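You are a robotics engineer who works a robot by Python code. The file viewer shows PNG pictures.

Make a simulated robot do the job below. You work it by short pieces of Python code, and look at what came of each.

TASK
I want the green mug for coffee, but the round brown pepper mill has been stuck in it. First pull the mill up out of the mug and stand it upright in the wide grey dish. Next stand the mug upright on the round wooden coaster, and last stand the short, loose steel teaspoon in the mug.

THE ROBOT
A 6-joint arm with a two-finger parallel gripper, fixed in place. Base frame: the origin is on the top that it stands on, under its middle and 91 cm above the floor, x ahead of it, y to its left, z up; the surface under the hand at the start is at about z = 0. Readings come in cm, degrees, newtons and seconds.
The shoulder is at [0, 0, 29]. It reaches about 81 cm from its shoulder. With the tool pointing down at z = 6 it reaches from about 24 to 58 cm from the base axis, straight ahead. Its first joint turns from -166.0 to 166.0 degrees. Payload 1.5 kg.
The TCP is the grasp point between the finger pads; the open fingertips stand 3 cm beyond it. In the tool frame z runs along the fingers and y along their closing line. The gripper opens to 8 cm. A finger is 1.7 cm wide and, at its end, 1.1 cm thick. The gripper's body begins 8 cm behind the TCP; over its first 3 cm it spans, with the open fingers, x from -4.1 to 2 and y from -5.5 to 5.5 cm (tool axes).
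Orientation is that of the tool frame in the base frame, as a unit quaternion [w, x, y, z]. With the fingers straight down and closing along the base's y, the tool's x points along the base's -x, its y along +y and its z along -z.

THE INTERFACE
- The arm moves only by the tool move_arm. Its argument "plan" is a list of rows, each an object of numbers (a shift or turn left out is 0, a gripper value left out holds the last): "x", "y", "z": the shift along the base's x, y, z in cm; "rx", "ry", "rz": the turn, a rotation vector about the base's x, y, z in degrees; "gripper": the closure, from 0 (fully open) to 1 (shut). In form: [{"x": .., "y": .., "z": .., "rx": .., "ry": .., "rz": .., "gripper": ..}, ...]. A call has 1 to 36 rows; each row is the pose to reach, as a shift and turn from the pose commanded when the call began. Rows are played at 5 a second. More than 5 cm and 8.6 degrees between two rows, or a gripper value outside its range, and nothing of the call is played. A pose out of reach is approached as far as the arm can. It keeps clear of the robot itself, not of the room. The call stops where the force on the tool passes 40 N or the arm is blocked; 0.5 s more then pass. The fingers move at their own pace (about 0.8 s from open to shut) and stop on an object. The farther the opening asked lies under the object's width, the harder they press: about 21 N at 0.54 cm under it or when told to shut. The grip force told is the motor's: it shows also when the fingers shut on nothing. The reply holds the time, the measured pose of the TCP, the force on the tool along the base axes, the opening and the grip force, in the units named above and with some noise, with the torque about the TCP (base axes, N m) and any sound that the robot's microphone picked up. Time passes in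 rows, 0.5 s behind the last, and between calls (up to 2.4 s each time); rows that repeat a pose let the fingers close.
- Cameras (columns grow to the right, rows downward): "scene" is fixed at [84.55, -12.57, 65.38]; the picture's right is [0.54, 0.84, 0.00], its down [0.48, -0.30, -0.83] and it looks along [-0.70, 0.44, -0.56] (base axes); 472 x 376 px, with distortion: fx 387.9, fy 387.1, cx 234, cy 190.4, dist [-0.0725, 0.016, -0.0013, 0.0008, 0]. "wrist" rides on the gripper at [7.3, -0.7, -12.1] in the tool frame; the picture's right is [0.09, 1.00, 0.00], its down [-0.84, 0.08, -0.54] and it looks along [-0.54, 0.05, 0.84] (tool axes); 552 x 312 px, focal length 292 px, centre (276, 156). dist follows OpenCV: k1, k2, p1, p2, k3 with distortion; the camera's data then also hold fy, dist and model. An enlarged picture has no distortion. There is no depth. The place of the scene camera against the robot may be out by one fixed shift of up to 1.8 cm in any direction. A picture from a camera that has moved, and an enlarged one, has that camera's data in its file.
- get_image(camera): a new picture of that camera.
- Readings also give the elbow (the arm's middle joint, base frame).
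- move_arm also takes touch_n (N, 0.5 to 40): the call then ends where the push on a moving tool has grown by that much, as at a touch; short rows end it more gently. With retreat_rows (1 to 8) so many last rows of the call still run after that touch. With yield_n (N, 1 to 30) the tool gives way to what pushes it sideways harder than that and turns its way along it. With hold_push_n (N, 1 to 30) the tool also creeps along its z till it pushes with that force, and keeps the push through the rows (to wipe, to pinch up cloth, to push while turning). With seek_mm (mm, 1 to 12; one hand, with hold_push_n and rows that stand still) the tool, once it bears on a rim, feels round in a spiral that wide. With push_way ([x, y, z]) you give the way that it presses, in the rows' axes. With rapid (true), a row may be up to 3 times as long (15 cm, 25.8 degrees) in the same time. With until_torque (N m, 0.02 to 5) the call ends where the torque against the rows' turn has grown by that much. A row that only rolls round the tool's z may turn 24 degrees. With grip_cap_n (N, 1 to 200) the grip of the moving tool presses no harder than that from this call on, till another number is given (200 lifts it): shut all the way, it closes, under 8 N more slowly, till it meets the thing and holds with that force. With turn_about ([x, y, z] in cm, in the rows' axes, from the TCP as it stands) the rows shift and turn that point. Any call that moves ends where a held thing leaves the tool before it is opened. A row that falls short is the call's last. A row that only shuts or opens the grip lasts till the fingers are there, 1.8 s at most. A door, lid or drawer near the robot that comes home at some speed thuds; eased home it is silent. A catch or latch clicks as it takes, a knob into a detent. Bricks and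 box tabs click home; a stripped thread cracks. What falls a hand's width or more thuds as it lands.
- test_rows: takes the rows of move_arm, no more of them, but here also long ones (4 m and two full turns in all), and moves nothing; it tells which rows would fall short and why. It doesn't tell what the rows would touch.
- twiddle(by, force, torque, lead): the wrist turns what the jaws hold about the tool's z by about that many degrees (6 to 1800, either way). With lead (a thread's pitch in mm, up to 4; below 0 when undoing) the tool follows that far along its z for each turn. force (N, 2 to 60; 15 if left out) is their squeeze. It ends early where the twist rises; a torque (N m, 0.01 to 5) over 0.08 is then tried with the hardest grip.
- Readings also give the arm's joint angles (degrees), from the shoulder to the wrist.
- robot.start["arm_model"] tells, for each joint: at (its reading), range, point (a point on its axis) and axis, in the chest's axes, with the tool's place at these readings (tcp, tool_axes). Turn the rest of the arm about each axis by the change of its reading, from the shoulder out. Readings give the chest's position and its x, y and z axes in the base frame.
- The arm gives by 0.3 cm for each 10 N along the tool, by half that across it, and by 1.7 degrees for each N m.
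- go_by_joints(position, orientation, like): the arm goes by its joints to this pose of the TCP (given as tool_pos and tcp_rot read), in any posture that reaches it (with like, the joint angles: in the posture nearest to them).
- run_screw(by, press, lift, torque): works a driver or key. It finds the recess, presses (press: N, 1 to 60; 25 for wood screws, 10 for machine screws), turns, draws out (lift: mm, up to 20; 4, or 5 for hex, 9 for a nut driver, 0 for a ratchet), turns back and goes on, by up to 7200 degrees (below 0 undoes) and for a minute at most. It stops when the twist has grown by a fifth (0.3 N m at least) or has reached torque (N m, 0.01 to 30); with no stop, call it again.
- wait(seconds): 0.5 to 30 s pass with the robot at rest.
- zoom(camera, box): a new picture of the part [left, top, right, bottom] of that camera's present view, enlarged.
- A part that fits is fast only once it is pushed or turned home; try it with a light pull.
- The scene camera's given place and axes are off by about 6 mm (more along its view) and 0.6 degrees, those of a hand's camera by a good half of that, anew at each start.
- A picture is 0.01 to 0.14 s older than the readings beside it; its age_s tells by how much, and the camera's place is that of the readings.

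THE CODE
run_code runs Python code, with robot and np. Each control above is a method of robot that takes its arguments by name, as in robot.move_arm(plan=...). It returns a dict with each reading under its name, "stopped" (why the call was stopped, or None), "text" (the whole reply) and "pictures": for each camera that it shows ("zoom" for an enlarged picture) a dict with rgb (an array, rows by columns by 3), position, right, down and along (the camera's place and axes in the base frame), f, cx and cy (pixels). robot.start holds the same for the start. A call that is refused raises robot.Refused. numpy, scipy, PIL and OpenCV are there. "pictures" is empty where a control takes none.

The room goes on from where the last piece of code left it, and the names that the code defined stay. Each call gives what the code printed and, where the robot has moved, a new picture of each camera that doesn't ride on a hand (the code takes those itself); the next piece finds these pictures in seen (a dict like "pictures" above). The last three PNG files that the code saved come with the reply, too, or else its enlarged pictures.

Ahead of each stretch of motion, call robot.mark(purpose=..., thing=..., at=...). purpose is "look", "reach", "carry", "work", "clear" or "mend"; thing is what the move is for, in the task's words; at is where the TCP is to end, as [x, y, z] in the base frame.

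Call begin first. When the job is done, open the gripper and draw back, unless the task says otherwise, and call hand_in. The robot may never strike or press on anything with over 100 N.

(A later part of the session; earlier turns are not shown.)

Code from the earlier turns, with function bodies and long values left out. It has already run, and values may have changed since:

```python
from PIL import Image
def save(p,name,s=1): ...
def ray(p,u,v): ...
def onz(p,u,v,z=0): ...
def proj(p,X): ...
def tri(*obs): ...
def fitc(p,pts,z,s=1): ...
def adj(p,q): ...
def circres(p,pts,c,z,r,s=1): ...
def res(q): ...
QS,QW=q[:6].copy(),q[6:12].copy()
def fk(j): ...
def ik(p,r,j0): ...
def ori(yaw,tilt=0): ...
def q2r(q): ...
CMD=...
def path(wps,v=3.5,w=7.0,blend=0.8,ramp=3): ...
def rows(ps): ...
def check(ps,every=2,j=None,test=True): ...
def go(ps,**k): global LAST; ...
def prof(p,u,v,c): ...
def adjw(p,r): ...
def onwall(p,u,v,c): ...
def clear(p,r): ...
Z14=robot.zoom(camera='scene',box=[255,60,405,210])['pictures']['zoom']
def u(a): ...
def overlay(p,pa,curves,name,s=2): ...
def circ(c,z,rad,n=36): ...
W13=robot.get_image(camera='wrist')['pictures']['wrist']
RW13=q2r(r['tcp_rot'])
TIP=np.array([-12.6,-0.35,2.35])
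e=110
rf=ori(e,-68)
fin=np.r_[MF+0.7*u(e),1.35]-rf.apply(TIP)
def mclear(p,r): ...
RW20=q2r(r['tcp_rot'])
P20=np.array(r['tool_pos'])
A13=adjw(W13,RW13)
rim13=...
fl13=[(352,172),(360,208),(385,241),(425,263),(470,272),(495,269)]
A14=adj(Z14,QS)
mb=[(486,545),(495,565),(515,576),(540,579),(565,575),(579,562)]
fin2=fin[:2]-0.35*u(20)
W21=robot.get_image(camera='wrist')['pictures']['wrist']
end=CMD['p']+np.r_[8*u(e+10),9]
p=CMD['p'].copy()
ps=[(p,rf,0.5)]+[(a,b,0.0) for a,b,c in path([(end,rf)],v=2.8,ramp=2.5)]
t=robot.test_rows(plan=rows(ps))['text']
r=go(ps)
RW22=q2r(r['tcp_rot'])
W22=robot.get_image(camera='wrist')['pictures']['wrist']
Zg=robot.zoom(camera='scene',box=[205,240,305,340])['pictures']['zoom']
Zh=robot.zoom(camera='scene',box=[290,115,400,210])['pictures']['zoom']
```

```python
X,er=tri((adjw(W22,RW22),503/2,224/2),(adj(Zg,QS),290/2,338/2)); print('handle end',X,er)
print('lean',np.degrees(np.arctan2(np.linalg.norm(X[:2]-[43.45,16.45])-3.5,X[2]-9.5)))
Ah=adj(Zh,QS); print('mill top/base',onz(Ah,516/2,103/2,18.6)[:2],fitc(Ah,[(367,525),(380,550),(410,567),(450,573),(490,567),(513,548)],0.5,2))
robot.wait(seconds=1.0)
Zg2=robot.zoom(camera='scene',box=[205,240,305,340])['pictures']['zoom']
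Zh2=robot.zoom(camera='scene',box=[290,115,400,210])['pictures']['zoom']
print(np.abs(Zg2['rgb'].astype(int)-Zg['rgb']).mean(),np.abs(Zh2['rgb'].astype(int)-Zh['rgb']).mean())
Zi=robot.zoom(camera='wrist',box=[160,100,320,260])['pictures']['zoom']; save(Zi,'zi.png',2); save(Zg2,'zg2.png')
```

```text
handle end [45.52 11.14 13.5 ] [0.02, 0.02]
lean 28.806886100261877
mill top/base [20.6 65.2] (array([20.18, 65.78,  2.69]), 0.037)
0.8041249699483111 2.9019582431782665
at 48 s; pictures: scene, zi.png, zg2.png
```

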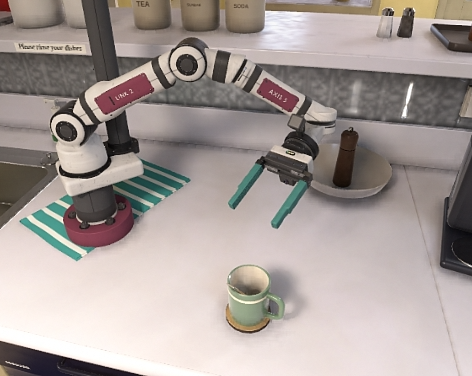

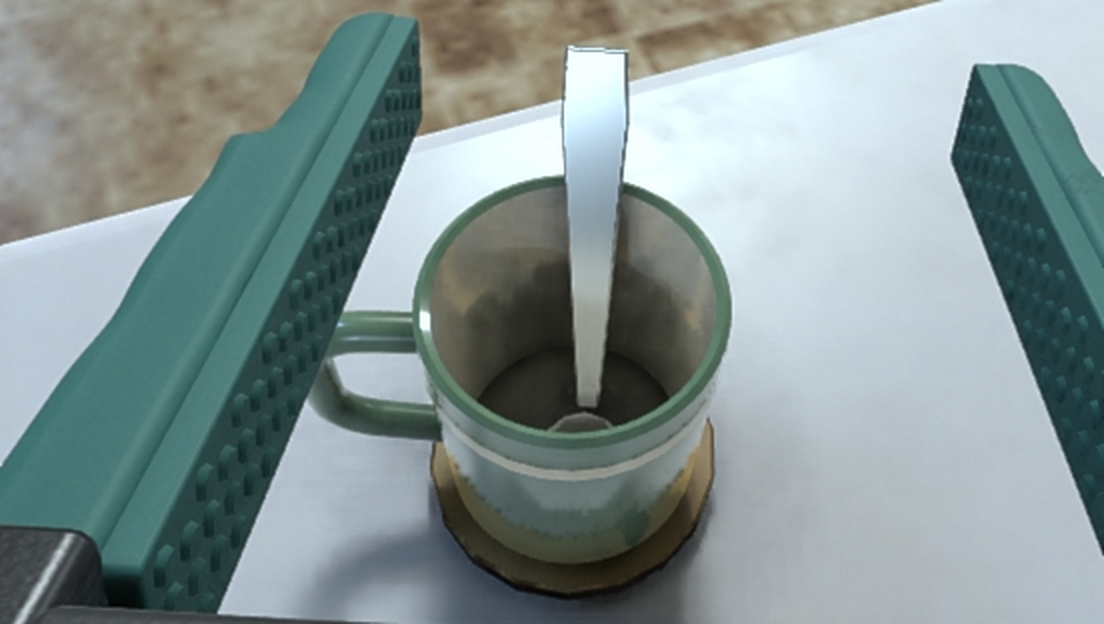

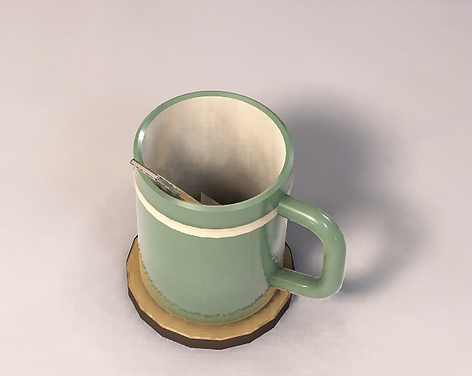

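```python
D=np.abs(Zh2['rgb'].astype(int)-Zh['rgb']).mean(2)
print('hand part',D[:,:170].mean(),'mill part',D[85:295,178:295].mean(),'dish part',D[100:340,295:430].mean())
Image.fromarray(np.hstack([Zh['rgb'],Zh2['rgb']])).save('cmp.png')
```

```text
hand part 6.16264601585315 mill part 0.8455840455840455 dish part 0.8497325102880657
at 48 s; pictures: cmp.png
```

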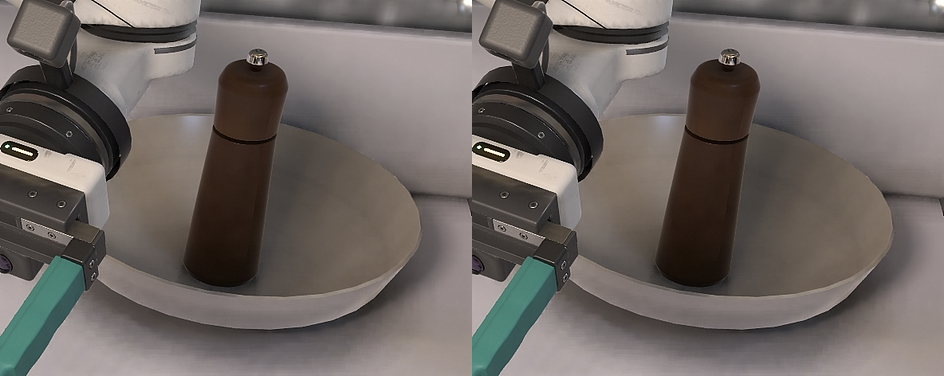

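Request:
hand_in()

```text
Handed in.
```

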